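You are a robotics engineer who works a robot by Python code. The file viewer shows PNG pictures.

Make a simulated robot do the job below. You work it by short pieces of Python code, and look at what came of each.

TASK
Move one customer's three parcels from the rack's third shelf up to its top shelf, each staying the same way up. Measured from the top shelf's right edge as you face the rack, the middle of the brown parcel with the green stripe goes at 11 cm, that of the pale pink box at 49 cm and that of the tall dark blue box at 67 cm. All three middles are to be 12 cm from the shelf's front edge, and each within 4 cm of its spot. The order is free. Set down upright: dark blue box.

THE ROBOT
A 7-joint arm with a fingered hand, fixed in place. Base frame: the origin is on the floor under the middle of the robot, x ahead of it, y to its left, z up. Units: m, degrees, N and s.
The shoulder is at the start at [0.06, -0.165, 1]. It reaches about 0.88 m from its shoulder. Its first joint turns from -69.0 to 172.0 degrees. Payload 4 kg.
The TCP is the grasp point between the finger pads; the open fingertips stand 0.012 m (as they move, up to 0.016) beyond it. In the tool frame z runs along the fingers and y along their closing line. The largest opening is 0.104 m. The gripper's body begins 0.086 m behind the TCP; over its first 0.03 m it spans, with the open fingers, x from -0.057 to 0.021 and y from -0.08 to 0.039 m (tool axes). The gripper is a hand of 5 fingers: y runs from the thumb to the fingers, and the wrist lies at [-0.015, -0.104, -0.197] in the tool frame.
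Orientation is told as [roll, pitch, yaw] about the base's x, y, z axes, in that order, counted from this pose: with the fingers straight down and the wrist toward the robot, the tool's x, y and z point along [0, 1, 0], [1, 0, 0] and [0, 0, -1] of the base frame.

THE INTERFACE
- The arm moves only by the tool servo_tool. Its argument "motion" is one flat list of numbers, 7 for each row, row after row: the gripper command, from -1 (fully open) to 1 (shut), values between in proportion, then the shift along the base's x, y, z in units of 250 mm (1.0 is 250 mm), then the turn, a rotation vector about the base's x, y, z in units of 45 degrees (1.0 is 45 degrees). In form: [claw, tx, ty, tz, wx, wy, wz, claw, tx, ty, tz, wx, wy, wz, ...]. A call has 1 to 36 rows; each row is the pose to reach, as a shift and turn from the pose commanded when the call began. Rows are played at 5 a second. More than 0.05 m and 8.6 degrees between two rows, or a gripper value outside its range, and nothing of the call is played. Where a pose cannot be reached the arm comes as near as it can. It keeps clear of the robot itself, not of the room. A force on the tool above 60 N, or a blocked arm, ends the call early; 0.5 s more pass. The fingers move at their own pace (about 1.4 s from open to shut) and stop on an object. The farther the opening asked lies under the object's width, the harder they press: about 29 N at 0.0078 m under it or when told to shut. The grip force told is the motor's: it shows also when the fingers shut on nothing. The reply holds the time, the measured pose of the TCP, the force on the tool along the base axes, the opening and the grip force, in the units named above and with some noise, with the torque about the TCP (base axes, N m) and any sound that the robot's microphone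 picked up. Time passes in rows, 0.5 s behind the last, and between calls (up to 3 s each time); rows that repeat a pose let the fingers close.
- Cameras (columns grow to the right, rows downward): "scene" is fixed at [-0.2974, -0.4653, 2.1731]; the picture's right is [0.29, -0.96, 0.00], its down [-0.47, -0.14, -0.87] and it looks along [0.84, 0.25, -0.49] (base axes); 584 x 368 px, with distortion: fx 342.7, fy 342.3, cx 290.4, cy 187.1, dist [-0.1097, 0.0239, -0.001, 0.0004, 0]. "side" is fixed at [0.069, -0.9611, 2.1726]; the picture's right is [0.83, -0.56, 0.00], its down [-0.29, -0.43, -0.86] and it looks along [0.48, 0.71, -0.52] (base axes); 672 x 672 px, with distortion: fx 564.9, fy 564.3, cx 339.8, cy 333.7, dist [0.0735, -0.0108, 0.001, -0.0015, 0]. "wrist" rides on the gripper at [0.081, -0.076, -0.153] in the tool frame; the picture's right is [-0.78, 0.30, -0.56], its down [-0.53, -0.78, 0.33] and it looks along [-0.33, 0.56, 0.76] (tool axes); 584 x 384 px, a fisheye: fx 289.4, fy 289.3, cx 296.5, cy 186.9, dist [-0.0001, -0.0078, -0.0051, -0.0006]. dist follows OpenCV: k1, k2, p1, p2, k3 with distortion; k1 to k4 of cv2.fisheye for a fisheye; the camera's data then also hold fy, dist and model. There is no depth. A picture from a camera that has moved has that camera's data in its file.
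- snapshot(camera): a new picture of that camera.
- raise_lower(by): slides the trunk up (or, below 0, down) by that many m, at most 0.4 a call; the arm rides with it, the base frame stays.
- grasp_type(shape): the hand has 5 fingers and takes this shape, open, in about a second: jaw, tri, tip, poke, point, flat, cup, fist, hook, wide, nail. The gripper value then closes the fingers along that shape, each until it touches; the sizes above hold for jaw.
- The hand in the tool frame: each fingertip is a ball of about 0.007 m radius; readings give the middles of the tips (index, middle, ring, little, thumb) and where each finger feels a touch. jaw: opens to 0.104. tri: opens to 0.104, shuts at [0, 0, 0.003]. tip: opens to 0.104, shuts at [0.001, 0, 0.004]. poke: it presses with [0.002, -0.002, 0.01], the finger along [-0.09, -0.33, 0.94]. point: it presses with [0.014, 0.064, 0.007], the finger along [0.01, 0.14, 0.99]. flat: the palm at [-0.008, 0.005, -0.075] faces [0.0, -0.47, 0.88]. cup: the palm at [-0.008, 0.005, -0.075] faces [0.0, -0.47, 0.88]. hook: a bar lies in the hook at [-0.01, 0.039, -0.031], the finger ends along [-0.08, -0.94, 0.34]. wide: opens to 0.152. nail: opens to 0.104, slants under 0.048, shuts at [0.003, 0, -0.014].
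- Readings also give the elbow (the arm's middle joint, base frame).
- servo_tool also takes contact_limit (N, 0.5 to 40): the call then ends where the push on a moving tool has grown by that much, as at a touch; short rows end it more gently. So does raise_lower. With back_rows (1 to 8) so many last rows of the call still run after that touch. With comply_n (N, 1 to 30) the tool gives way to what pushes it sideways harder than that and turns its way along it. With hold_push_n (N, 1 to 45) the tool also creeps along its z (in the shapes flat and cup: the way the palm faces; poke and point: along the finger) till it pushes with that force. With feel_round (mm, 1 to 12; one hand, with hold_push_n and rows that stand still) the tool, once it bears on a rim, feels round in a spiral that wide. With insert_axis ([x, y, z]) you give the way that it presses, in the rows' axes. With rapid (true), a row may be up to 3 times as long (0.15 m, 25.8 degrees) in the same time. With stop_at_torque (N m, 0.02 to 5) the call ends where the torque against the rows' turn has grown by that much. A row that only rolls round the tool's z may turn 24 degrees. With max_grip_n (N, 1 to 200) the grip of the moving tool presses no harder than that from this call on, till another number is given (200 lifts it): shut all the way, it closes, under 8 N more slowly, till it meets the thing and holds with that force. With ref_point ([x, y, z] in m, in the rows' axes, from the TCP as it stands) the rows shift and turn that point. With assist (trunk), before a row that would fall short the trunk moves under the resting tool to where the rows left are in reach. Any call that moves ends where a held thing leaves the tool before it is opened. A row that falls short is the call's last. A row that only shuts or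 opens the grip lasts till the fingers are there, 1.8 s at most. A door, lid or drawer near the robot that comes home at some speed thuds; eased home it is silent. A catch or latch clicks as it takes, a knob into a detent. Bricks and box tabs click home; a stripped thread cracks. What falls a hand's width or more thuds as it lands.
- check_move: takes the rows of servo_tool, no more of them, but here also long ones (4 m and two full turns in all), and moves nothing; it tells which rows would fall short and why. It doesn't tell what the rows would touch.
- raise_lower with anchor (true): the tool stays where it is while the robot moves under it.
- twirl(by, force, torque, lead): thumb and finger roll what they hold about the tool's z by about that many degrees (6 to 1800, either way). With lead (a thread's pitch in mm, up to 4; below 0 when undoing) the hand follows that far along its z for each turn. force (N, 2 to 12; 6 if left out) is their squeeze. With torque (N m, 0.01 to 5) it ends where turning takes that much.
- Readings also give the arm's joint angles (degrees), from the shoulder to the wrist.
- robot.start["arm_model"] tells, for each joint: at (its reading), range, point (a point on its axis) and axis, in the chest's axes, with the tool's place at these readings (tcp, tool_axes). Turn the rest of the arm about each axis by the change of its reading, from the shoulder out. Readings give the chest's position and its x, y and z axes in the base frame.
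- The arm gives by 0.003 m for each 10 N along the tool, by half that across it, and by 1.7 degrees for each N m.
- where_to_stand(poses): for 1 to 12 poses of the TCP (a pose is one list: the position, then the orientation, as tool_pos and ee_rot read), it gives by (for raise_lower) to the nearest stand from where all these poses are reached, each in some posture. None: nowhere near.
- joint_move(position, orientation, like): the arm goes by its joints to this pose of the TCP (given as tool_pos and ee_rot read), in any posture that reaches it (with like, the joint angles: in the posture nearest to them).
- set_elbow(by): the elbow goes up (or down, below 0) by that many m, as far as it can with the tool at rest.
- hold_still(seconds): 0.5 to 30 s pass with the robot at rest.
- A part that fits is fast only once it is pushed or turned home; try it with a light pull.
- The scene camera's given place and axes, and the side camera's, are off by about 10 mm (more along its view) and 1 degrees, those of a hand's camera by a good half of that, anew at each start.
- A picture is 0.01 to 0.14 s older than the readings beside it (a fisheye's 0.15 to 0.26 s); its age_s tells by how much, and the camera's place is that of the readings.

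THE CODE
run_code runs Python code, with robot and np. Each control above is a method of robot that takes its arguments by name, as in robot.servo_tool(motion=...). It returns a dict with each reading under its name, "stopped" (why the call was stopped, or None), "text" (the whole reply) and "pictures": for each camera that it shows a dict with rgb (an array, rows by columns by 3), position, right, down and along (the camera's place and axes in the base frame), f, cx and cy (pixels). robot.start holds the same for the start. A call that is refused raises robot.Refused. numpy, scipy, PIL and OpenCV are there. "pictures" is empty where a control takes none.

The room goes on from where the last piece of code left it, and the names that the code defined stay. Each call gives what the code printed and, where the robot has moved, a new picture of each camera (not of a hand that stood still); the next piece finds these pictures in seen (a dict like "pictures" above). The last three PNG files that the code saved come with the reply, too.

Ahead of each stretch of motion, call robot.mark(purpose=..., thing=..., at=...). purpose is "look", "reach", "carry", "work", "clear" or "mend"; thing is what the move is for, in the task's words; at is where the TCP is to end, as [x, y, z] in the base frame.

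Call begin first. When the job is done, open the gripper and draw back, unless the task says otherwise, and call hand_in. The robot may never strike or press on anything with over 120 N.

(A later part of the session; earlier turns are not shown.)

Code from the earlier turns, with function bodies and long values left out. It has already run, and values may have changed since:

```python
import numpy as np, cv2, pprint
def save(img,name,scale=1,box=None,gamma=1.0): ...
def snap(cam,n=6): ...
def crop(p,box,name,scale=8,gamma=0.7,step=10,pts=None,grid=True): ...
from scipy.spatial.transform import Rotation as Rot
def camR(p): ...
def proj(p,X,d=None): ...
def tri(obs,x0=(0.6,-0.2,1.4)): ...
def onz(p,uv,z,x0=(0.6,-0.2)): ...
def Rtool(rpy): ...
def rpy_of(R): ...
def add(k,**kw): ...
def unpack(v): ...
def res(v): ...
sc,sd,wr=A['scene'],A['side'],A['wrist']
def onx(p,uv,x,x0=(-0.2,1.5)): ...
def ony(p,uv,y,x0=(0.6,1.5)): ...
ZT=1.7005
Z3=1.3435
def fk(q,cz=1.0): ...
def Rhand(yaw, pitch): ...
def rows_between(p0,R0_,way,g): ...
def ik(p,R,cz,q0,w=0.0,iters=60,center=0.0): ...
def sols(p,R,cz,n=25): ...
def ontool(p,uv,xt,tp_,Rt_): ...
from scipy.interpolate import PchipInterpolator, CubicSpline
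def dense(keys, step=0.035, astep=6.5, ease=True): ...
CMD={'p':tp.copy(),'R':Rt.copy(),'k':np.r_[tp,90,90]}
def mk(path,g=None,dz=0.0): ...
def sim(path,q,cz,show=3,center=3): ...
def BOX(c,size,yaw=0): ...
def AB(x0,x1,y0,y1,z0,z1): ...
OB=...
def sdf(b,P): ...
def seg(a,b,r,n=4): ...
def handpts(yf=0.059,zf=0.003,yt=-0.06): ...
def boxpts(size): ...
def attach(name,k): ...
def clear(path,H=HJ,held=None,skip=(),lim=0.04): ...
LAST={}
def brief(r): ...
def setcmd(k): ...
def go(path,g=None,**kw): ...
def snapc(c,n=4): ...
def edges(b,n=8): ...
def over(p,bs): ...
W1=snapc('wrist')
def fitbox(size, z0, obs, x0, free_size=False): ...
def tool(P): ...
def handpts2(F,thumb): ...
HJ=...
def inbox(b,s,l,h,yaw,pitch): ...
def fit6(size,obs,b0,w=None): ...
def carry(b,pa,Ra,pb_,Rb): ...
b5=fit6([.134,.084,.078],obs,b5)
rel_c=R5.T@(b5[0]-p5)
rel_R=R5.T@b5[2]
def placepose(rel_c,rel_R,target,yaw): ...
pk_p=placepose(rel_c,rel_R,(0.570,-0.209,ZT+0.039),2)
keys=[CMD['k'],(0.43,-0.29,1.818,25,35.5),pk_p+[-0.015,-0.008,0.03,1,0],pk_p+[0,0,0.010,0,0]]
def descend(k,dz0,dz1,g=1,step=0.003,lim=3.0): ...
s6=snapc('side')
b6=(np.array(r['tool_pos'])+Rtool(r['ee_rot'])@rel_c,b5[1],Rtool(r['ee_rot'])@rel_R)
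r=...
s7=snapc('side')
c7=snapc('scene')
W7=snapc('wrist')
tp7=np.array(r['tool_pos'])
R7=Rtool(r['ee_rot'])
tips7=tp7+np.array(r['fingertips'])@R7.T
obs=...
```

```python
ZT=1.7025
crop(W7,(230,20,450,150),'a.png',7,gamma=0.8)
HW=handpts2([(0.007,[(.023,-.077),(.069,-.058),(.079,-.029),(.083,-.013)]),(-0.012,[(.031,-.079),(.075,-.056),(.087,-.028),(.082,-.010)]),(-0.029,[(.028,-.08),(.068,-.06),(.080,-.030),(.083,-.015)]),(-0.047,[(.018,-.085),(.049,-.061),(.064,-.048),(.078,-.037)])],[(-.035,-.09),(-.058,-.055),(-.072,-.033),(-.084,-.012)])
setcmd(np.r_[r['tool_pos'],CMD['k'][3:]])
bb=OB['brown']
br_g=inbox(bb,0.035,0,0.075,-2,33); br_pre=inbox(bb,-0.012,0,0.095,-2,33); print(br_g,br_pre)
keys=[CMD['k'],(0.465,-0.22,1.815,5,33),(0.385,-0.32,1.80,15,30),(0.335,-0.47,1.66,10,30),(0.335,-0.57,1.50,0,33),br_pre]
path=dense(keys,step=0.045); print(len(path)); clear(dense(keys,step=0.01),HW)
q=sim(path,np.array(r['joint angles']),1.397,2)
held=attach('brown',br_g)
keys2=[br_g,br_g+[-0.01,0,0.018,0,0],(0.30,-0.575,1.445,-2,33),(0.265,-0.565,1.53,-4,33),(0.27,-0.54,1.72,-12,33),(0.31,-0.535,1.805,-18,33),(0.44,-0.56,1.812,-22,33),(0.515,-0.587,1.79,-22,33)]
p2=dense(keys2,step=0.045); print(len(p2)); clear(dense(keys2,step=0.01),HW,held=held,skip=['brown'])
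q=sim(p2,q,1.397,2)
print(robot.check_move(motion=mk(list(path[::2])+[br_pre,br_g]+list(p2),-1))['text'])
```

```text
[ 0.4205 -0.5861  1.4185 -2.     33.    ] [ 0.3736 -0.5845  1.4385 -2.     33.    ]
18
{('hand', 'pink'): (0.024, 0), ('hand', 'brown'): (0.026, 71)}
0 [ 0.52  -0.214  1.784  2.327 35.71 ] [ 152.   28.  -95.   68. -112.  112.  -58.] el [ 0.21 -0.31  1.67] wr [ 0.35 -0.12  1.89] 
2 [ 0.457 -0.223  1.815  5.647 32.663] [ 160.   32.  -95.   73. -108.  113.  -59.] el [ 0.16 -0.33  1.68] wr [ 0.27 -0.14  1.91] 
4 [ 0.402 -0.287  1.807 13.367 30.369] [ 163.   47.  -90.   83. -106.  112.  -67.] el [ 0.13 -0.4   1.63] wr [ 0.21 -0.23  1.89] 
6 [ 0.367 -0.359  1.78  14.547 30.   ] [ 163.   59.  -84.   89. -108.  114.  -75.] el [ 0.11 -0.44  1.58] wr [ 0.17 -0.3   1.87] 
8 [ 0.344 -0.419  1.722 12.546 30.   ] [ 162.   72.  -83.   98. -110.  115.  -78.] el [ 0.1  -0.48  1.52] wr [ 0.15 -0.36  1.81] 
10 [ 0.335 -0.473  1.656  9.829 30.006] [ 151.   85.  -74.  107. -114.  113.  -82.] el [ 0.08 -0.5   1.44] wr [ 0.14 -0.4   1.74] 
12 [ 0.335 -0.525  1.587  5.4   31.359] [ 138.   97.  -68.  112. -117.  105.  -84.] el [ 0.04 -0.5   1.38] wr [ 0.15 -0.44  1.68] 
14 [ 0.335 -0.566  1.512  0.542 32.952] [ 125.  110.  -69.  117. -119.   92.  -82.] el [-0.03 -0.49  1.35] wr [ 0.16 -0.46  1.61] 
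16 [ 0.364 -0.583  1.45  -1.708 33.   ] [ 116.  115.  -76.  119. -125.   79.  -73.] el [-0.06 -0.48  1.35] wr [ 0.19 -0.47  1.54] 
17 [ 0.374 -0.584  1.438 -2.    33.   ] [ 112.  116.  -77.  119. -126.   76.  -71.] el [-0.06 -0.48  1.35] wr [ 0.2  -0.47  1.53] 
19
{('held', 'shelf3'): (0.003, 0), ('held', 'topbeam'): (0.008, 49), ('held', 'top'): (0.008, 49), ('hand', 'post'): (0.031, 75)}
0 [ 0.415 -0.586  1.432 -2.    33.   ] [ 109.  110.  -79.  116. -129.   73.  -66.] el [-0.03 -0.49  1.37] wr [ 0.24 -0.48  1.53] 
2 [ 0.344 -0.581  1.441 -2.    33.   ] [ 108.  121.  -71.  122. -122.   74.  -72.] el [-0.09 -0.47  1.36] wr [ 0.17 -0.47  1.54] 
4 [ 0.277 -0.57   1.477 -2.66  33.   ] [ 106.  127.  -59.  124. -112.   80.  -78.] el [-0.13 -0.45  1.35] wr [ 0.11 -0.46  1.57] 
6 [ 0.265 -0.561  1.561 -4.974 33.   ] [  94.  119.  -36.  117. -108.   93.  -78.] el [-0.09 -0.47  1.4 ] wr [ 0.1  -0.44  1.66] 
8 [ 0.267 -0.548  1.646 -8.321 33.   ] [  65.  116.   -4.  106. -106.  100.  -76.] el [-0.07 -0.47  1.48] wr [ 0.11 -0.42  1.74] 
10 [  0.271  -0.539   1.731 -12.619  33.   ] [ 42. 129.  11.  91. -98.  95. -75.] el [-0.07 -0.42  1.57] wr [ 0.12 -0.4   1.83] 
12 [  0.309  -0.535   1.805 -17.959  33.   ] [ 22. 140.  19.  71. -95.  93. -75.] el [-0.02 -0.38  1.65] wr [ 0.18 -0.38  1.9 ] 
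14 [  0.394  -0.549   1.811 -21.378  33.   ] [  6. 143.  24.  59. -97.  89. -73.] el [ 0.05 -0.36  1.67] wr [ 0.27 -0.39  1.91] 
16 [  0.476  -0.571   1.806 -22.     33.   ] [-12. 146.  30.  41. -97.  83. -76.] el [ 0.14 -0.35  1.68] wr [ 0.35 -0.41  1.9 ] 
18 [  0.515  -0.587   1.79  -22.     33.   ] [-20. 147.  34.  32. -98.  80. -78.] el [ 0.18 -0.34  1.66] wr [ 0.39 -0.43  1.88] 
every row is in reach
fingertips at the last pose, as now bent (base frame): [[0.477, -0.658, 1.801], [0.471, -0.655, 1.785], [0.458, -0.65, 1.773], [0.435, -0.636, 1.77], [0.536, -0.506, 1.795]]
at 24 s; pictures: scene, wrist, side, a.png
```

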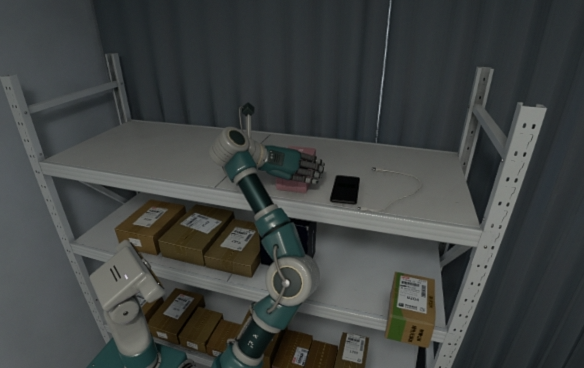

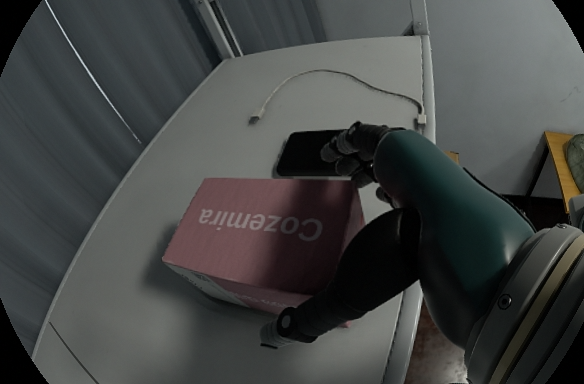

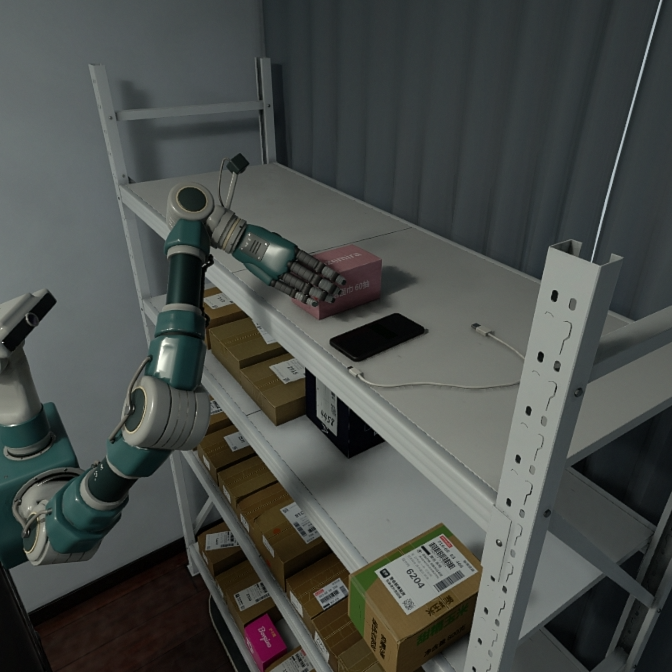

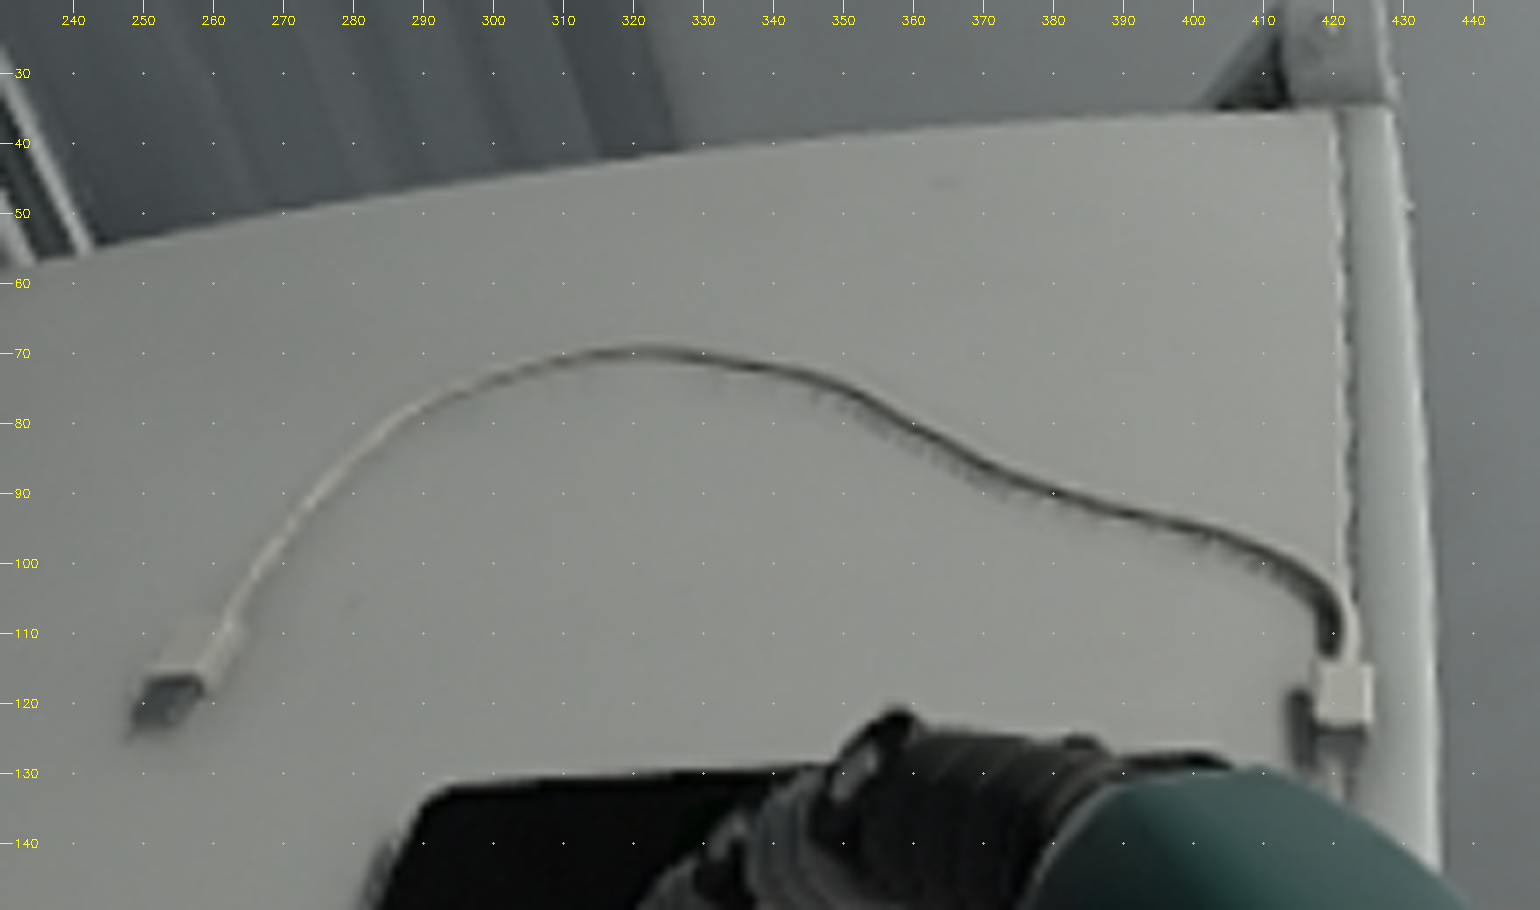

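```python
cab=np.array([onz(W7,uv,ZT+.002) for uv in [(418,101.5),(400,94),(380,89),(360,79.5),(350,74.3),(340,71.3),(322,69),(310,70.5),(290,77.5)]]); print(cab.round(3), onz(W7,(400,35.5),ZT), onz(W7,(300,45),ZT),onz(W7,(431,60),ZT-0.004))
br_pre=inbox(bb,-0.015,0,0.095,-2,33)
keys=[CMD['k'],(0.465,-0.22,1.815,5,33),(0.385,-0.32,1.80,15,30),(0.335,-0.47,1.66,10,30),(0.335,-0.57,1.50,0,33),br_pre]
path=dense(keys,step=0.042)
robot.mark(purpose='clear',thing='pale pink box',at=[0.40,-0.29,1.81])
robot.mark(purpose='reach',thing='brown parcel with the green stripe',at=[float(x) for x in br_g[:3]])
gs=np.interp(np.arange(len(path)),[0,8,14],[-1,-1,-0.85])
r=go([np.r_[k,g] for k,g in zip(path,gs)])
s8=snapc('side'); c8=snapc('scene'); W8=snapc('wrist')
crop(W8,(130,40,480,384),'a.png',4,pts=over(W8,[OB['brown']]),gamma=0.6,step=20); crop(s8,(280,500,500,672),'b.png',6,pts=over(s8,[OB['brown']]))
```

```text
[[ 0.473 -0.462  1.704]
 [ 0.499 -0.48   1.704]
 [ 0.529 -0.494  1.704]
 [ 0.564 -0.524  1.704]
 [ 0.584 -0.543  1.704]
 [ 0.604 -0.556  1.704]
 [ 0.641 -0.57   1.704]
 [ 0.663 -0.569  1.704]
 [ 0.697 -0.551  1.704]] [ 0.51   -0.7037  1.7025] [ 0.7315 -0.7053  1.7025] [ 0.452  -0.5971  1.6985]
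stopped None | time 28.6 | tool_pos [0.3694, -0.5837, 1.4368] | ee_rot [56.9, -0.1, -92.0] | contact_force [0.1, 0.3, 0.3] | torque [0.0, 0.02, 0.03] | grip_width 0.1404 | grip_force 0.0 | joint angles [138.7, 114.8, -92.7, 121.2, -131.0, 86.4, -77.7] | elbow [-0.0195, -0.4828, 1.3027] | chest position [0.0011, -0.0052, 1.3972] | 
fingertips [[0.0059, 0.077, -0.0085], [-0.0113, 0.0781, -0.0073], [-0.0267, 0.0778, -0.0123], [-0.044, 0.0715, -0.0312], [0.0004, -0.078, -0.0093]]
joints allow a turn about the tool's z of [360.0, -70.0]
pos err [-0.0012  0.0007 -0.0017] rot err [-0.1  0.1 -0. ]
at 29 s; pictures: scene, wrist, side, a.png, b.png
```

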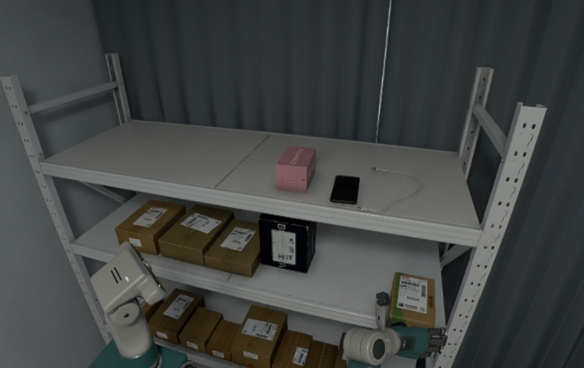

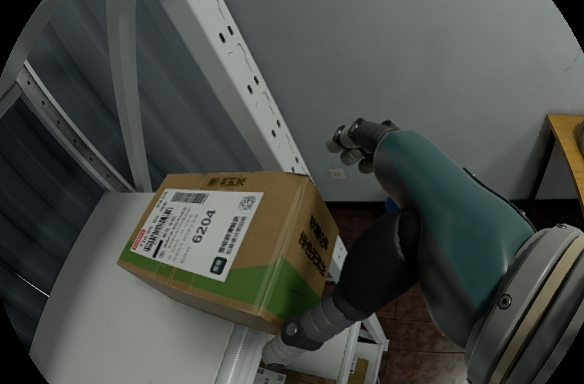

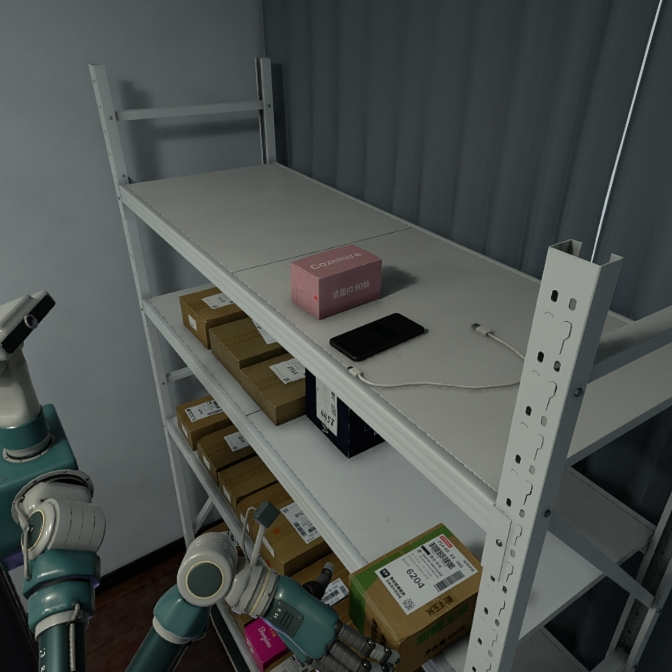

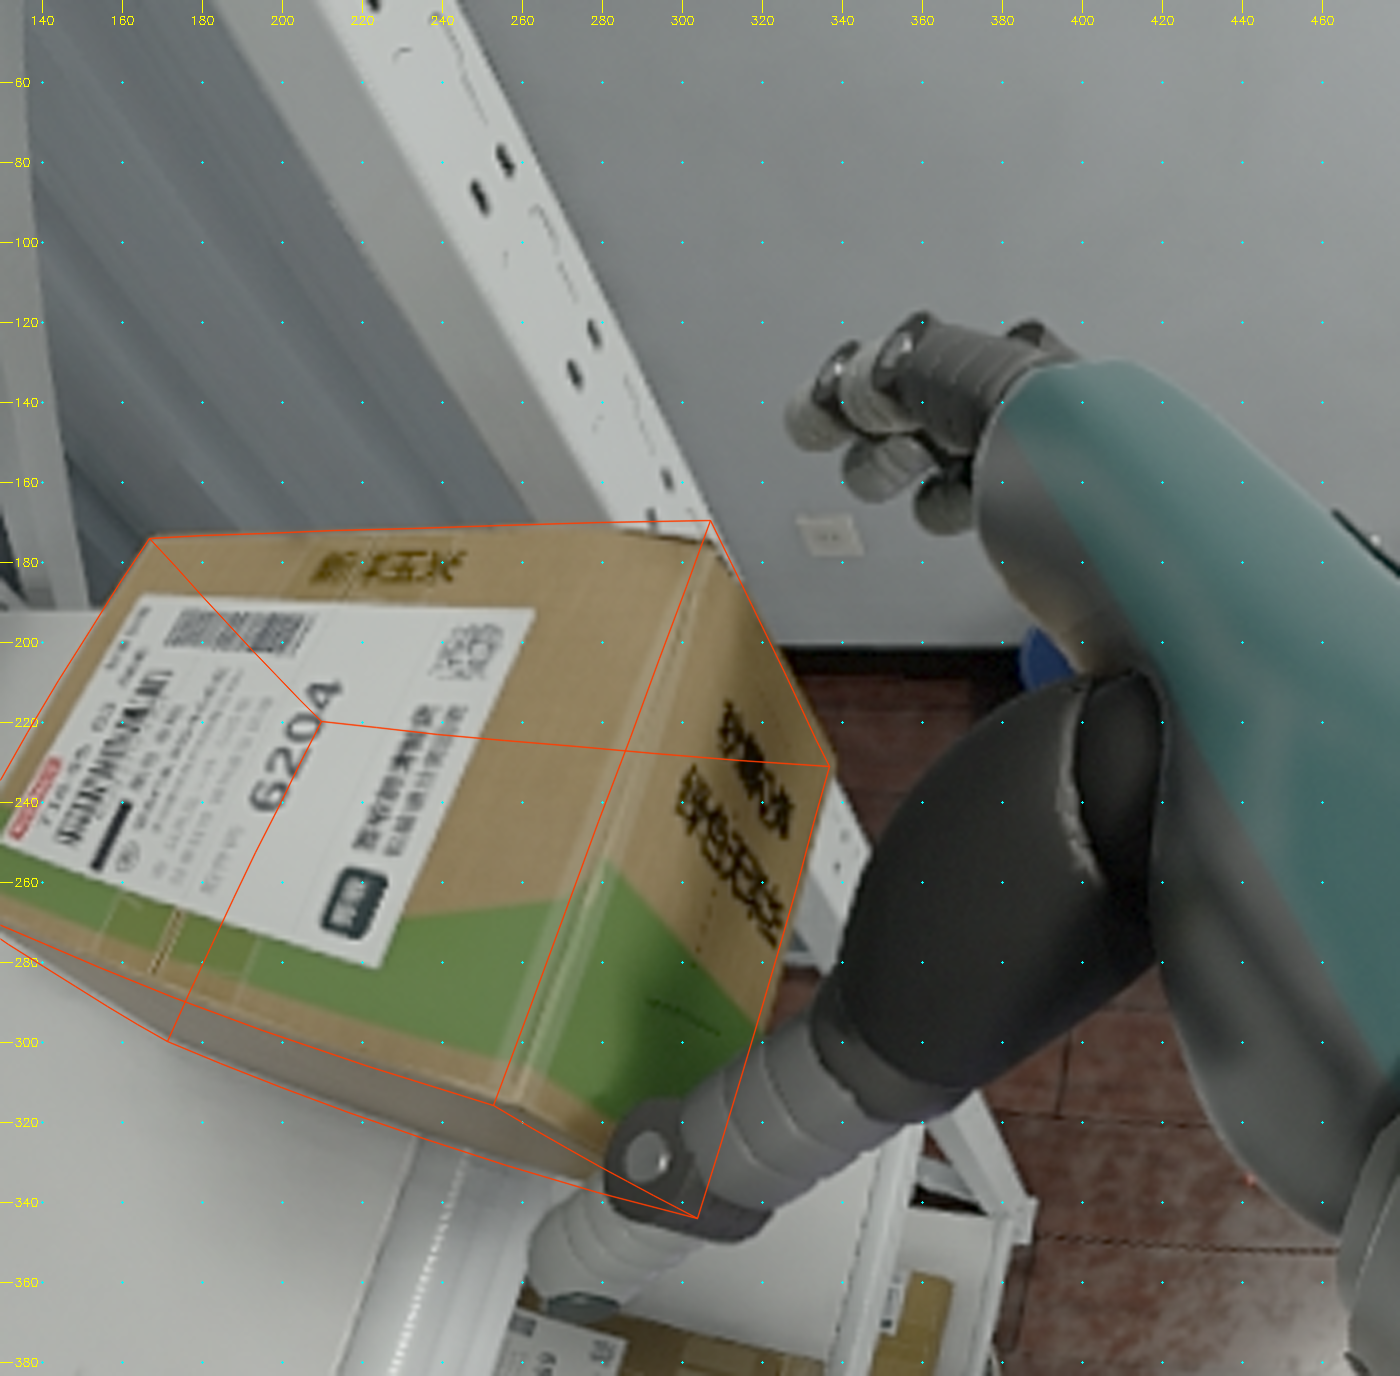

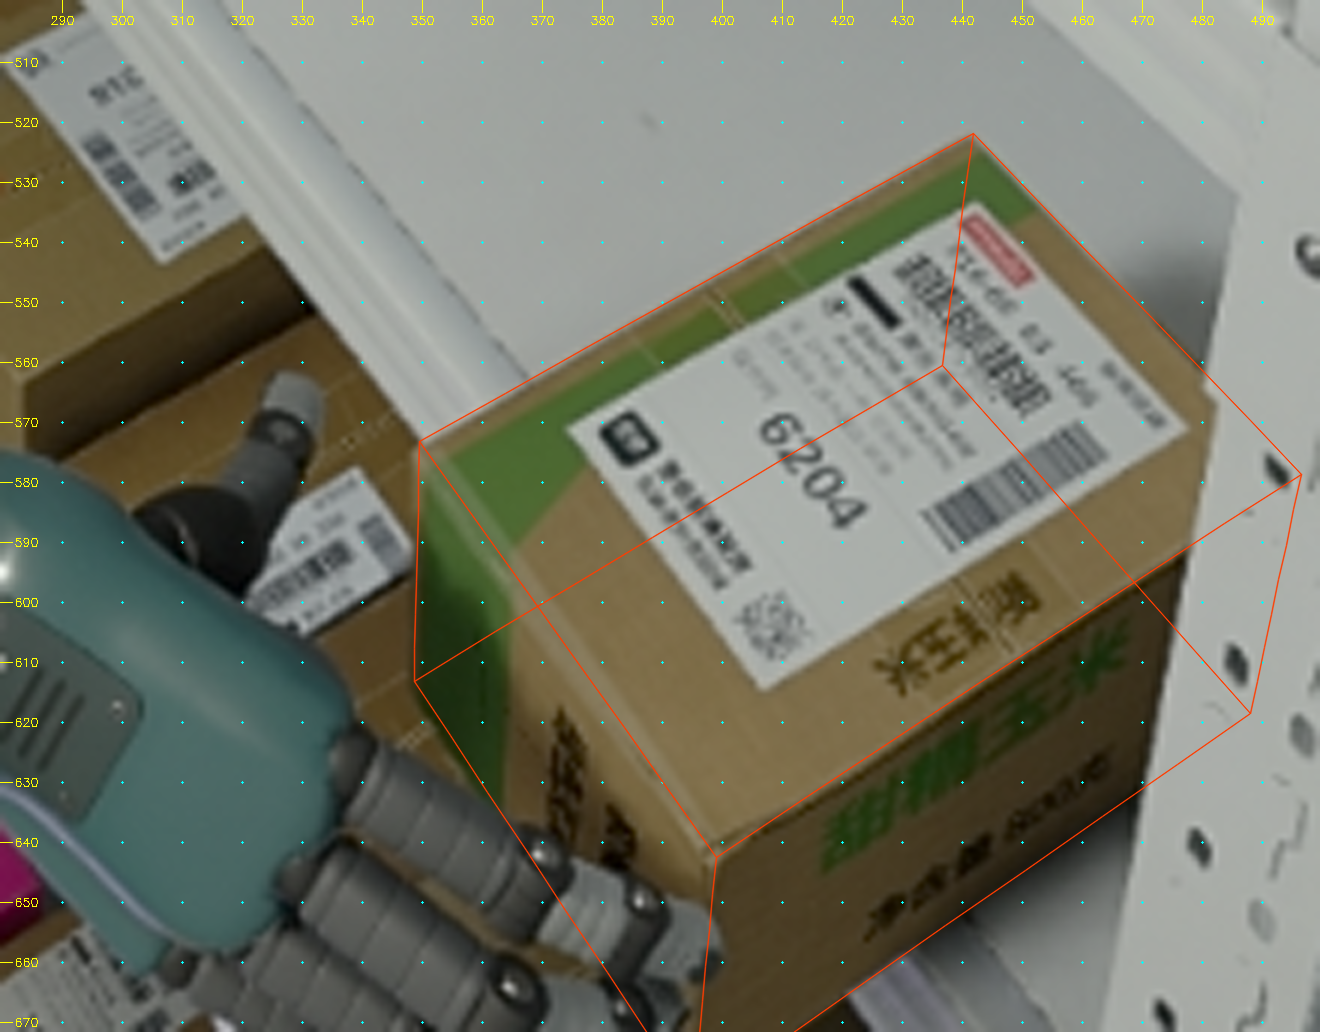

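```python
tp1=np.array(r['tool_pos']); R1=Rtool(r['ee_rot'])
for nm,a,b in [('iPIP',(370.5,641),(355.5,125.5)),('iDIP',(387.5,649.5),(338.5,132.5)),('thumbIP',(326.7,571.7),(291.5,328.5)),('thumbtip',(328.5,566),(273,356))]:
    P,e=tri([(s8,a),(W8,b)]); print(nm,tool(P),e.round(1))
for nm,uv,xt in [('iMCP',(337,628),0.008),('mMCP',(329,645),-0.012),('mPIP',(365,664),-0.003),('thMCP',(320,587),0.0)]: print(nm,ontool(s8,uv,xt,tp1,R1))
obs=[(W8,(1,-1,1),(166.5,174)),(W8,(1,1,1),(116.5,263)),(W8,(-1,-1,-1),(338.5,230)),(W8,(-1,1,1),(256.5,316)),(s8,(1,1,1),(441.3,522.3)),(s8,(-1,1,-1),(347.6,614.5)),(sc,(-1,-1,-1),(427.8,347.3)),(sc,(1,-1,1),(434.3,278.8)),(sc,(1,1,1),(394.6,271.3)),(sc,(-1,1,-1),(384.2,337.3)),(W1,(1,1,1),(287,96.5)),(W1,(-1,1,-1),(467,171))]
bb2,_=fitbox([.178,.119,.094],Z3,obs,(0.47,-0.58,-2),True)
```

```text
iPIP [ 0.018  0.059 -0.05 ] [-1.6  1.2 -1.1 -0.2]
iDIP [ 0.015  0.072 -0.027] [-1.2  1.  -0.9 -0.2]
thumbIP [ 0.008 -0.063 -0.031] [-0.9  0.8 -0.4 -0.1]
thumbtip [ 0.003 -0.079 -0.013] [-1.1  1.1 -0.6 -0.1]
iMCP [ 0.008  0.026 -0.075]
mMCP [-0.012  0.032 -0.08 ]
mPIP [-0.003  0.071 -0.052]
thMCP [ 0.    -0.047 -0.049]
[ 0.4734 -0.5888 -1.9091  0.1791  0.1192  0.0928] [ 1.5  0.2 -1.4  0.6 -0.1  0.4  0.1 -0.3  0.3  0.3  0.2 -0.5 -0.1  0.3  0.2  0.4  0.1 -0.   0.  -0.1 -0.5 -0.2  0.3 -0.4]
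at 29 s; pictures: none, as the robot has not moved
```

```python
OB['brown']=BOX([.4736,-.5886,Z3+.0467],[.179,.1192,.0934],-2); bb=OB['brown']
HW=handpts2([(0.007,[(.026,-.077),(.064,-.054),(.076,-.031),(.083,-.014)]),(-0.012,[(.031,-.079),(.072,-.055),(.083,-.028),(.083,-.011)]),(-0.029,[(.028,-.08),(.064,-.058),(.077,-.032),(.083,-.016)]),(-0.047,[(.018,-.085),(.046,-.062),(.063,-.047),(.078,-.038)])],[(-.033,-.09),(-.052,-.055),(-.069,-.035),(-.084,-.013)])
parts={'idx':slice(0,18),'mid':slice(18,36),'ring':slice(36,54),'lit':slice(54,72),'th':slice(72,90),'rest':slice(90,None)}
def pclear(b,k,H):
    W=H[:,:3]@Rhand(*k[3:5]).T+k[:3]; d=sdf(b,W)-H[:,3]; return {n:round(float(d[s].min()),4) for n,s in parts.items()}
TC=np.array([[.006,.066,-.001],[-.011,.066,0],[-.028,.066,-.004],[-.043,.063,-.023],[0,-.069,-.003]])
def depths(b,k):
    L=(k[:3]+TC@Rhand(*k[3:5]).T-b[0])@b[2]; return 'front',(L[:,0]+b[1][0]).round(3),'top',(b[1][2]-L[:,2]).round(3)
for s,h,l,pt in [(0.034,0.079,0.004,35),(0.038,0.079,0.004,35),(0.036,0.077,0.004,35),(0.04,0.078,0.004,35),(0.03,0.074,0.004,30)]:
    k=inbox(bb,s,l,h,-2,pt); print(s,h,l,pclear(bb,k,HW),*depths(bb,k))
```

```text
0.034 0.079 0.004 {'idx': 0.0064, 'mid': 0.0067, 'ring': 0.0071, 'lit': 0.0205, 'th': 0.0018, 'rest': 0.029} front [ 0.037  0.028  0.015 -0.01   0.032] top [0.009 0.023 0.035 0.036 0.013]
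0.038 0.079 0.004 {'idx': 0.0064, 'mid': 0.0048, 'ring': 0.0051, 'lit': 0.0169, 'th': 0.0017, 'rest': 0.0254} front [ 0.041  0.032  0.019 -0.006  0.036] top [0.009 0.023 0.035 0.036 0.013]
0.036 0.077 0.004 {'idx': 0.005, 'mid': 0.0056, 'ring': 0.006, 'lit': 0.0187, 'th': 0.0001, 'rest': 0.0264} front [ 0.039  0.03   0.017 -0.008  0.034] top [0.011 0.025 0.037 0.038 0.015]
0.04 0.078 0.004 {'idx': 0.0057, 'mid': 0.0042, 'ring': 0.0039, 'lit': 0.0151, 'th': 0.0009, 'rest': 0.0231} front [ 0.043  0.034  0.021 -0.004  0.038] top [0.01  0.024 0.036 0.037 0.014]
0.03 0.074 0.004 {'idx': 0.0013, 'mid': 0.0088, 'ring': 0.0091, 'lit': 0.0226, 'th': -0.0005, 'rest': 0.0284} front [ 0.032  0.024  0.013 -0.011  0.027] top [0.014 0.029 0.042 0.045 0.018]
at 29 s; pictures: none, as the robot has not moved
```

```python
CMD['p']=CMD['p']+np.array([-0.0007,0.0005,-0.001]); CMD['k'][:3]=CMD['p']
br_g=inbox(bb,0.036,0.0055,0.079,-2,35)
keys=[CMD['k'],inbox(bb,0.012,0.0055,0.094,-2,35),br_g]
print([min(pclear(bb,k,HW).values()) for k in dense(keys,step=0.005)])
path=dense(keys,step=0.015)
robot.mark(purpose='reach',thing='brown parcel with the green stripe',at=[float(x) for x in br_g[:3]])
r=go(path,-1)
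if not any(t is not None for t in r.get('touch',[None])):
    r=go([br_g],1)
s9=snapc('side'); W9=snapc('wrist')
crop(W9,(130,90,450,384),'a.png',4,pts=over(W9,[OB['brown']]),gamma=0.6,step=20); crop(s9,(300,500,500,672),'b.png',6,pts=over(s9,[OB['brown']]))
```

```text
[0.0258, 0.0234, 0.0204, 0.0179, 0.0146, 0.012, 0.0106, 0.0102, 0.0101, 0.0091, 0.0073, 0.0057, 0.0036, 0.0026]
stopped None | time 30.2 | tool_pos [0.4182, -0.5797, 1.4236] | ee_rot [54.9, -0.1, -92.0] | contact_force [-0.8, 1.6, 2.6] | torque [0.14, 0.08, 0.01] | grip_width 0.1513 | grip_force 0.0 | joint angles [136.3, 108.4, -98.9, 117.1, -133.8, 83.5, -71.8] | elbow [0.0005, -0.4952, 1.33] | chest position [-0.0003, -0.0067, 1.3961] | 
fingertips [[0.0055, 0.082, -0.0139], [-0.0105, 0.0829, -0.0124], [-0.0285, 0.0822, -0.017], [-0.0456, 0.0759, -0.0351], [0.0015, -0.0837, -0.0153]]
touch [None, None, None, None, [-0.0065, -0.0531, -0.0347]]
joints allow a turn about the tool's z of [280.0, -70.0]
pos err [-0.0021  0.0015  0.0011] rot err [-0.1  0.1 -0. ]
at 30 s; pictures: scene, wrist, side, a.png, b.png
```

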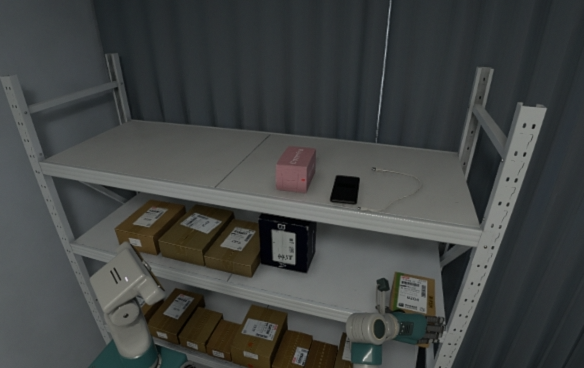

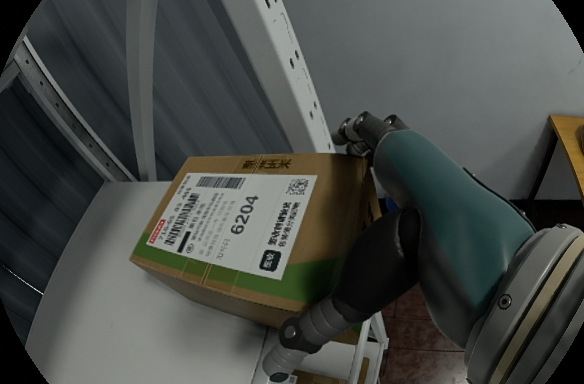

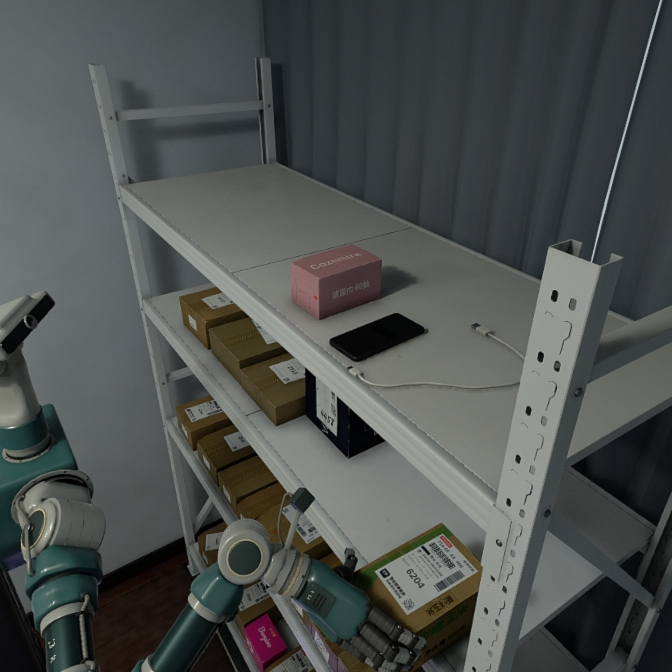

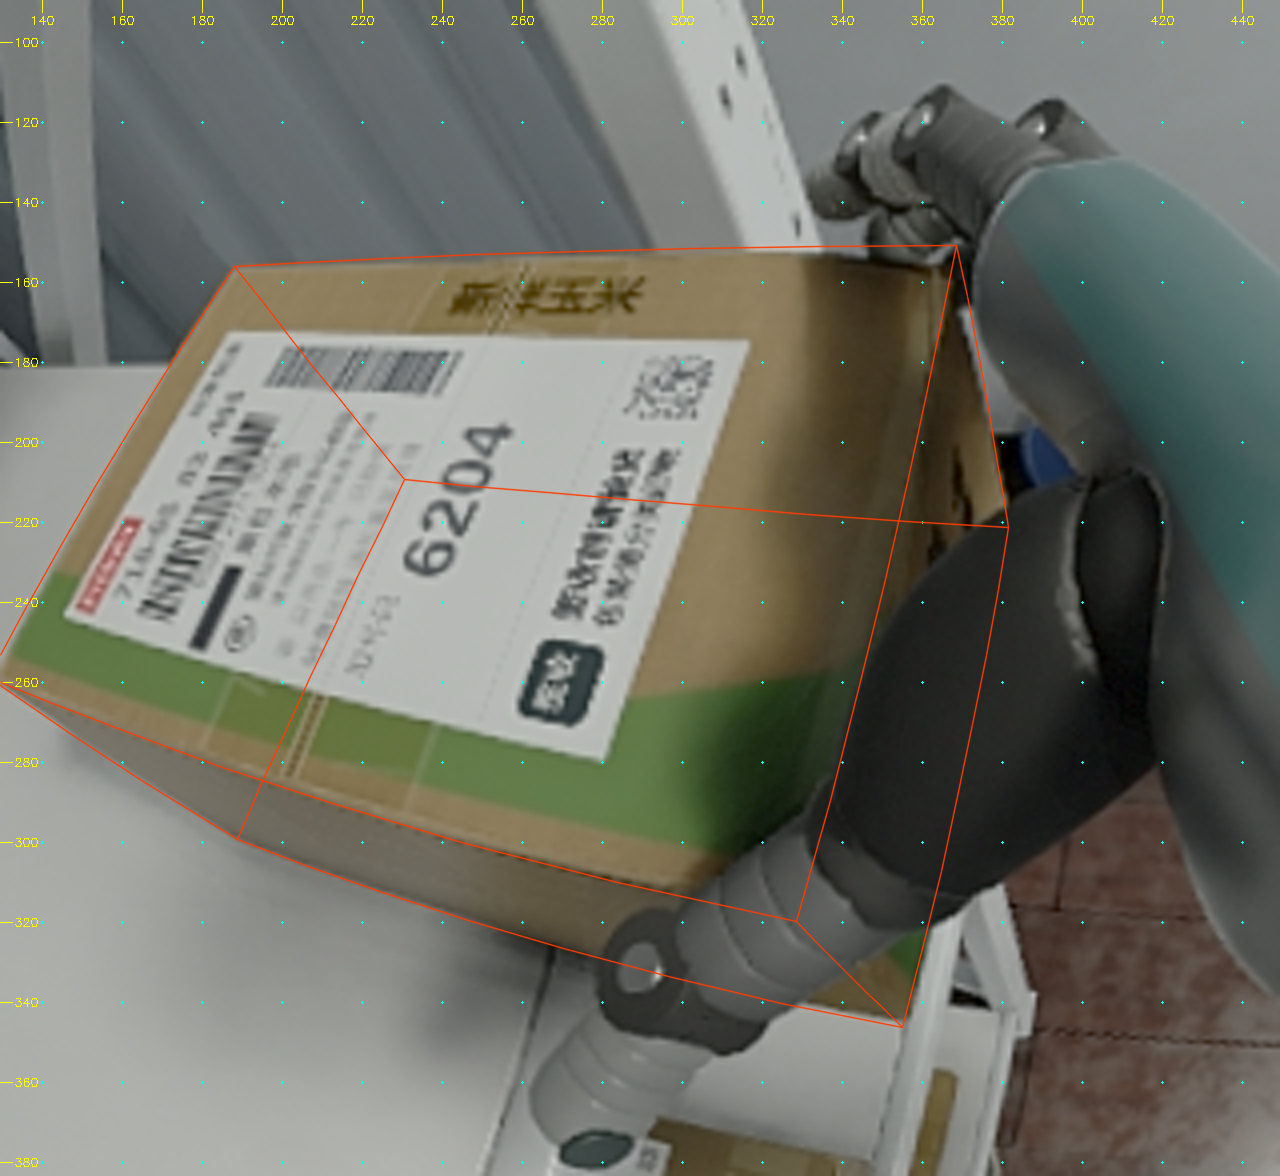

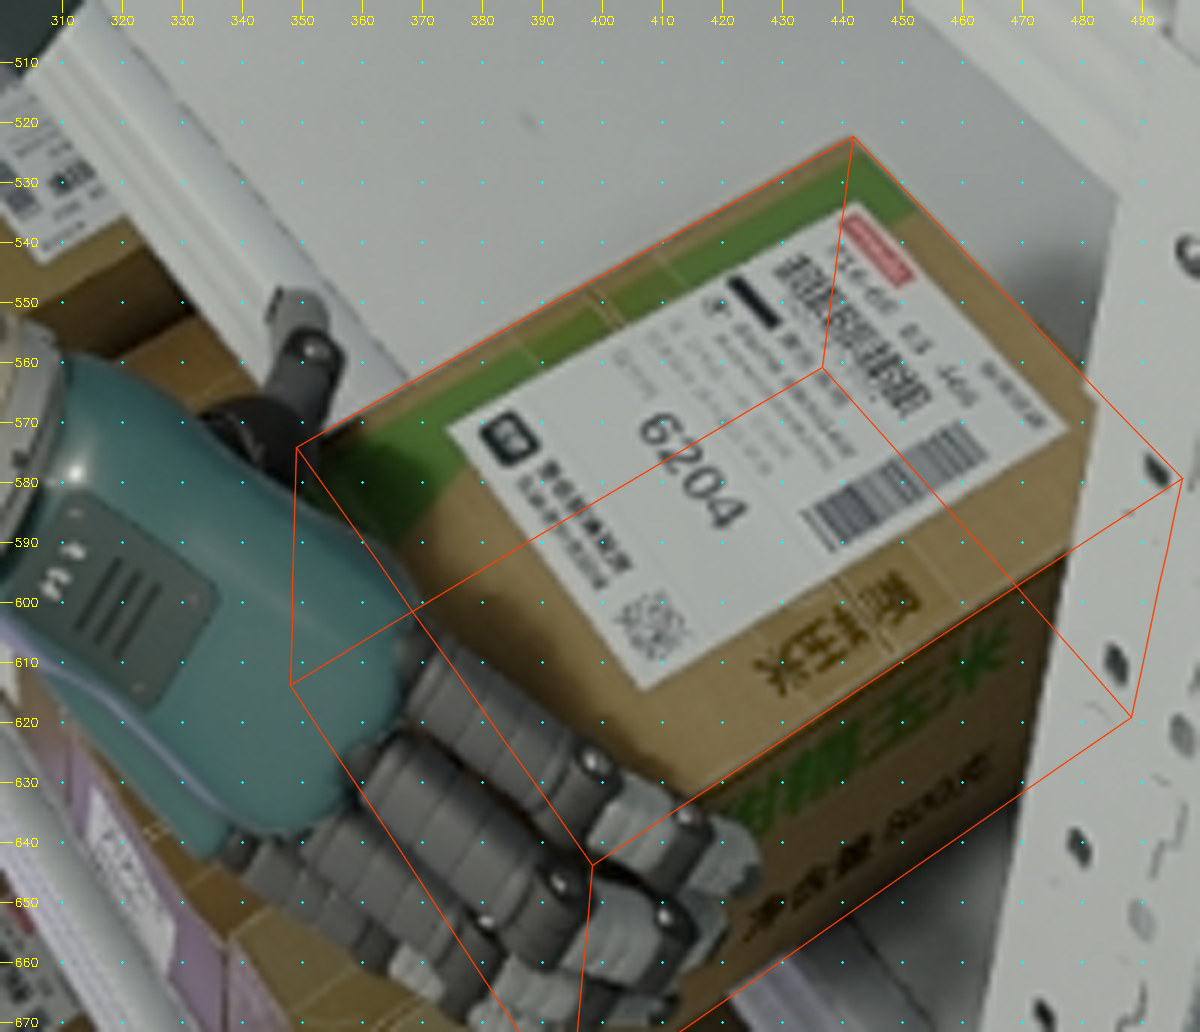

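```python
B0=np.array([[0,0,1],[0,-1,0],[1,0,0.]]).T
def RH(k): return Rot.from_euler('ZY',[k[3],k[4]],degrees=True).as_matrix()@B0@Rot.from_euler('z',k[5],degrees=True).as_matrix()
assert np.allclose(RH([0,0,0,20,30,0]),Rhand(20,30))
def dist6(a,b,step,astep): return max(np.linalg.norm(b[:3]-a[:3])/step,np.degrees(Rot.from_matrix(RH(b)@RH(a).T).magnitude())/astep,1e-6)
def dense6(keys,step=0.035,astep=6.5,ease=True):
    k=np.array(keys,float); u=np.r_[0,np.cumsum([dist6(a,b,step,astep) for a,b in zip(k[:-1],k[1:])])]; f=PchipInterpolator(u,k)
    uu=np.linspace(0,u[-1],300); kk=f(uu); s=np.r_[0,np.cumsum([dist6(a,b,step,astep) for a,b in zip(kk[:-1],kk[1:])])]; L=s[-1]
    n=int(np.ceil(L+(2 if ease else 0))); w=np.ones(n)
    if ease:
        for i,c in enumerate([0.35,0.7]):
            if n>2*i+1: w[i]=min(w[i],c); w[-1-i]=min(w[-1-i],c)
    return f(np.interp(np.cumsum(w)/w.sum()*L,s,uu))
CMD['k']=np.r_[CMD['k'][:5],0]
def set6(k): CMD['k']=np.array(k[:6],float); CMD['p']=CMD['k'][:3].copy(); CMD['R']=RH(k)
def mk6(path,g):
    gs=np.broadcast_to(g,len(path)); out=[]
    for k,gg in zip(path,gs): out+=[gg]+list((np.array(k[:3])-CMD['p'])/0.25)+list(Rot.from_matrix(RH(k)@CMD['R'].T).as_rotvec(degrees=True)/45)
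    return [float(x) for x in out]
def go6(path,g,**kw):
    r=robot.servo_tool(motion=mk6(path,g),**kw); LAST['r']=r; set6(path[-1]); brief(r)
    print('pos err',(np.array(r['tool_pos'])-CMD['p']).round(4),'rot err',Rot.from_matrix(Rtool(r['ee_rot'])@CMD['R'].T).as_rotvec(degrees=True).round(1))
    return r
def chk(path,g=-1): print(len(path),robot.check_move(motion=mk6(path,g))['text'].split('\n')[0])
def sim6(path,q,cz,show=3,center=2):
    for i,k in enumerate(path):
        q,e=ik(k[:3],RH(k),cz,q,center=center)
        if i%show==0 or i==len(path)-1 or e>1e-3:
            pts=fk(q,cz)[2]; print(i,k[:6].round(3),q.round(0),'el',pts[3].round(2),'wr',pts[5].round(2),'ERR %.3f'%e if e>1e-3 else '')
    return q
def clear6(keys,H,held=None,skip=(),lim=0.04,step=0.006):
    res={}; path=dense6(keys,step=step,astep=2,ease=False) if len(keys)>1 else keys
    for i,k in enumerate(path):
        R=RH(k); W=H[:,:3]@R.T+k[:3]
        for n,b in OB.items():
            if n in skip: continue
            d=(sdf(b,W)-H[:,3]).min()
            if d<res.get('hand-'+n,(lim,))[0]: res['hand-'+n]=(round(float(d),3),i)
            if held is not None:
                d=sdf(b,held@R.T+k[:3]).min()
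                if d<res.get('held-'+n,(lim,))[0]: res['held-'+n]=(round(float(d),3),i)
    print(len(path),res)
def attach6(b,k): return (boxpts(b[1]*2)@b[2].T+b[0]-k[:3])@RH(k)
def in6(b,s,l,h,yaw,pitch,roll): return np.r_[inbox(b,s,l,h,yaw,pitch),roll]
br_g=in6(bb,0.017,0.004,0.0467,-2,-4,-90); br_pre=in6(bb,-0.025,0.004,0.045,-2,-4,-90); print(br_g)
keysA=[CMD['k'],(0.385,-0.578,1.437,-2,33,0),(0.348,-0.58,1.425,-2,20,-30),(0.348,-0.581,1.398,-2,2,-72),br_pre]
clear6(keysA,HW); pA=dense6(keysA,step=0.025,astep=7.5); q=sim6(list(pA)+[br_g],np.array(r['joint angles']),1.397)
held=attach6(bb,br_g)
keysB=[br_g,br_g+[-0.008,0,0.016,0,0,0],(0.30,-0.575,1.42,-2,-6,-90),(0.245,-0.56,1.50,-6,-6,-90),(0.24,-0.53,1.70,-14,-6,-90),(0.28,-0.52,1.78,-20,-6,-90),(0.38,-0.535,1.785,-22,-5,-90),(0.425,-0.548,1.755,-22,-4,-90)]
clear6(keysB,HJ,held=held,skip=['brown']); pB=dense6(keysB,step=0.045); q=sim6(pB,q,1.397)
chk(list(pA[1::2])+[br_pre,br_g]+list(pB))
```

```text
[  0.4013  -0.5821   1.3902  -2.      -4.     -90.    ]
56 {'hand-brown': (0.005, 0)}
0 [ 0.413 -0.58   1.426 -2.    34.732  0.   ] [ 133.  110.  -96.  117. -133.   82.  -72.] el [-0.01 -0.49  1.33] wr [ 0.25 -0.47  1.53] 
3 [ 0.362 -0.579  1.434 -2.    28.254 -8.523] [ 126.  122.  -87.  124. -131.   69.  -79.] el [-0.07 -0.46  1.3 ] wr [ 0.18 -0.47  1.5 ] 
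6 [  0.348  -0.58    1.426  -2.     20.459 -28.915] [ 124.  134.  -93.  126. -138.   39.  -91.] el [-0.12 -0.42  1.27] wr [ 0.14 -0.49  1.43] 
9 [  0.348  -0.581   1.413  -2.     11.614 -48.873] [ 130.  140. -104.  121. -144.   11. -106.] el [-0.13 -0.4   1.24] wr [ 0.14 -0.52  1.37] 
12 [  0.348  -0.581   1.4    -2.      3.136 -68.988] [ 130.  140. -113.  111. -142.  -18. -125.] el [-0.13 -0.4   1.23] wr [ 0.15 -0.55  1.31] 
15 [  0.357  -0.581   1.39   -2.     -3.248 -87.567] [ 127.  133. -119.  101. -140.  -42. -141.] el [-0.11 -0.42  1.26] wr [ 0.17 -0.58  1.27] 
17 [  0.401  -0.582   1.39   -2.     -4.    -90.   ] [ 129.  126. -125.   97. -134.  -44. -149.] el [-0.08 -0.45  1.27] wr [ 0.21 -0.59  1.27] 
112 {'hand-shelf3': (0.034, 0), 'held-shelf3': (0.006, 0), 'held-topbeam': (0.008, 111), 'held-top': (0.008, 111), 'hand-topbeam': (0.008, 111), 'hand-top': (0.008, 111)}
0 [  0.395  -0.582   1.404  -2.     -4.    -90.   ] [ 126.  126. -121.   98. -133.  -43. -149.] el [-0.08 -0.45  1.28] wr [ 0.21 -0.59  1.29] 
3 [  0.282  -0.572   1.432  -2.442  -6.    -90.   ] [ 109.  139. -107.  107. -132.  -49. -142.] el [-0.17 -0.4   1.31] wr [ 0.1  -0.58  1.31] 
6 [  0.243  -0.551   1.552  -8.085  -6.    -90.   ] [ 102.  145.  -85.  117. -122.  -33. -141.] el [-0.2  -0.37  1.34] wr [ 0.06 -0.54  1.43] 
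9 [  0.24   -0.532   1.684 -13.172  -6.    -90.   ] [ 102.  137.  -60.  117. -116.   -6. -140.] el [-0.17 -0.41  1.36] wr [ 0.06 -0.5   1.56] 
12 [  0.303  -0.522   1.782 -20.83   -5.885 -90.   ] [ 107.  109.  -45.  111. -135.   26. -137.] el [-0.04 -0.49  1.38] wr [ 0.12 -0.47  1.66] 
15 [  0.414  -0.544   1.766 -22.     -4.288 -90.   ] [ 109.   97.  -58.  103. -159.   24. -122.] el [ 0.03 -0.5   1.4 ] wr [ 0.23 -0.49  1.65] 
16 [  0.425  -0.548   1.755 -22.     -4.    -90.   ] [ 111.   98.  -62.  102. -164.   23. -118.] el [ 0.03 -0.5   1.4 ] wr [ 0.24 -0.49  1.64] 
27 every row is in reach
at 30 s; pictures: scene, wrist, side
```

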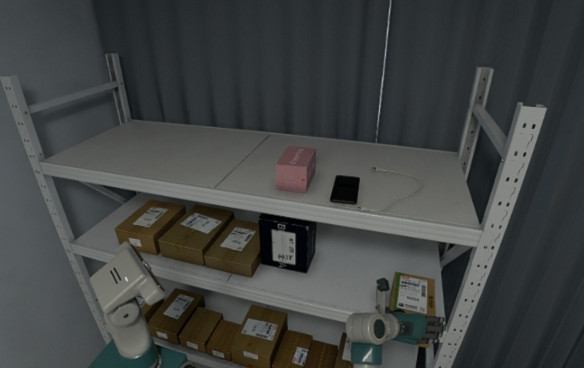

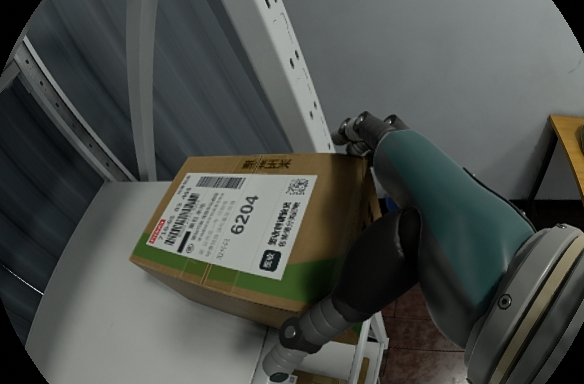

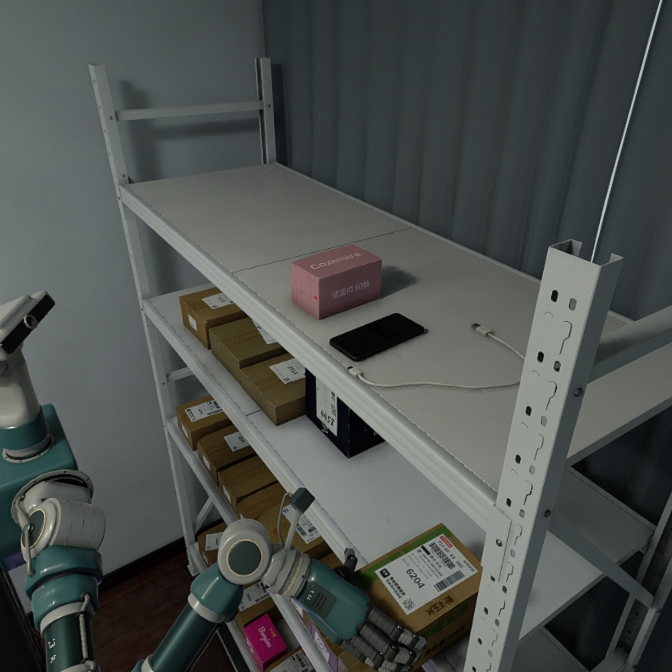

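```python
CMD['k'][:3]+=np.array([-0.0015,0.001,0.0]); set6(CMD['k'])
br_pre=in6(bb,-0.012,0.004,0.046,-2,-4,-90)
keysA=[CMD['k'],(0.385,-0.578,1.437,-2,33,0),(0.346,-0.58,1.425,-2,20,-30),(0.346,-0.581,1.398,-2,2,-72),br_pre]
clear6(keysA,HW); pA=dense6(keysA,step=0.025,astep=7.5); chk(pA)
robot.mark(purpose='mend',thing='brown parcel with the green stripe',at=[float(x) for x in br_g[:3]])
r=go6(pA,np.interp(np.arange(len(pA)),[0,6,14],[-1,-1,-0.72]))
s9=snapc('side'); W9=snapc('wrist'); c9=snapc('scene')
crop(W9,(100,40,480,384),'a.png',4,pts=over(W9,[OB['brown']]),gamma=0.6,step=20); crop(s9,(280,500,500,672),'b.png',6,pts=over(s9,[OB['brown']]))
```

```text
56 {'hand-brown': (0.006, 0)}
17 every row is in reach
stopped None | time 34.7 | tool_pos [0.3743, -0.5834, 1.3884] | ee_rot [178.0, -86.1, -179.7] | contact_force [0.4, 0.4, -0.1] | torque [-0.03, 0.02, 0.03] | grip_width 0.1311 | grip_force 0.1 | joint angles [130.0, 131.3, -121.4, 99.7, -141.7, -41.9, -143.3] | elbow [-0.0941, -0.4291, 1.2547] | chest position [-0.0009, -0.0051, 1.3979] | 
fingertips [[0.0063, 0.0712, -0.0048], [-0.0114, 0.073, -0.004], [-0.027, 0.0732, -0.008], [-0.0423, 0.069, -0.0276], [0.0, -0.0732, -0.0057]]
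joints allow a turn about the tool's z of [40.0, -60.0]
pos err [ 0.002  -0.0023 -0.0011] rot err [0.1 0.1 0.3]
at 35 s; pictures: scene, wrist, side, a.png, b.png
```

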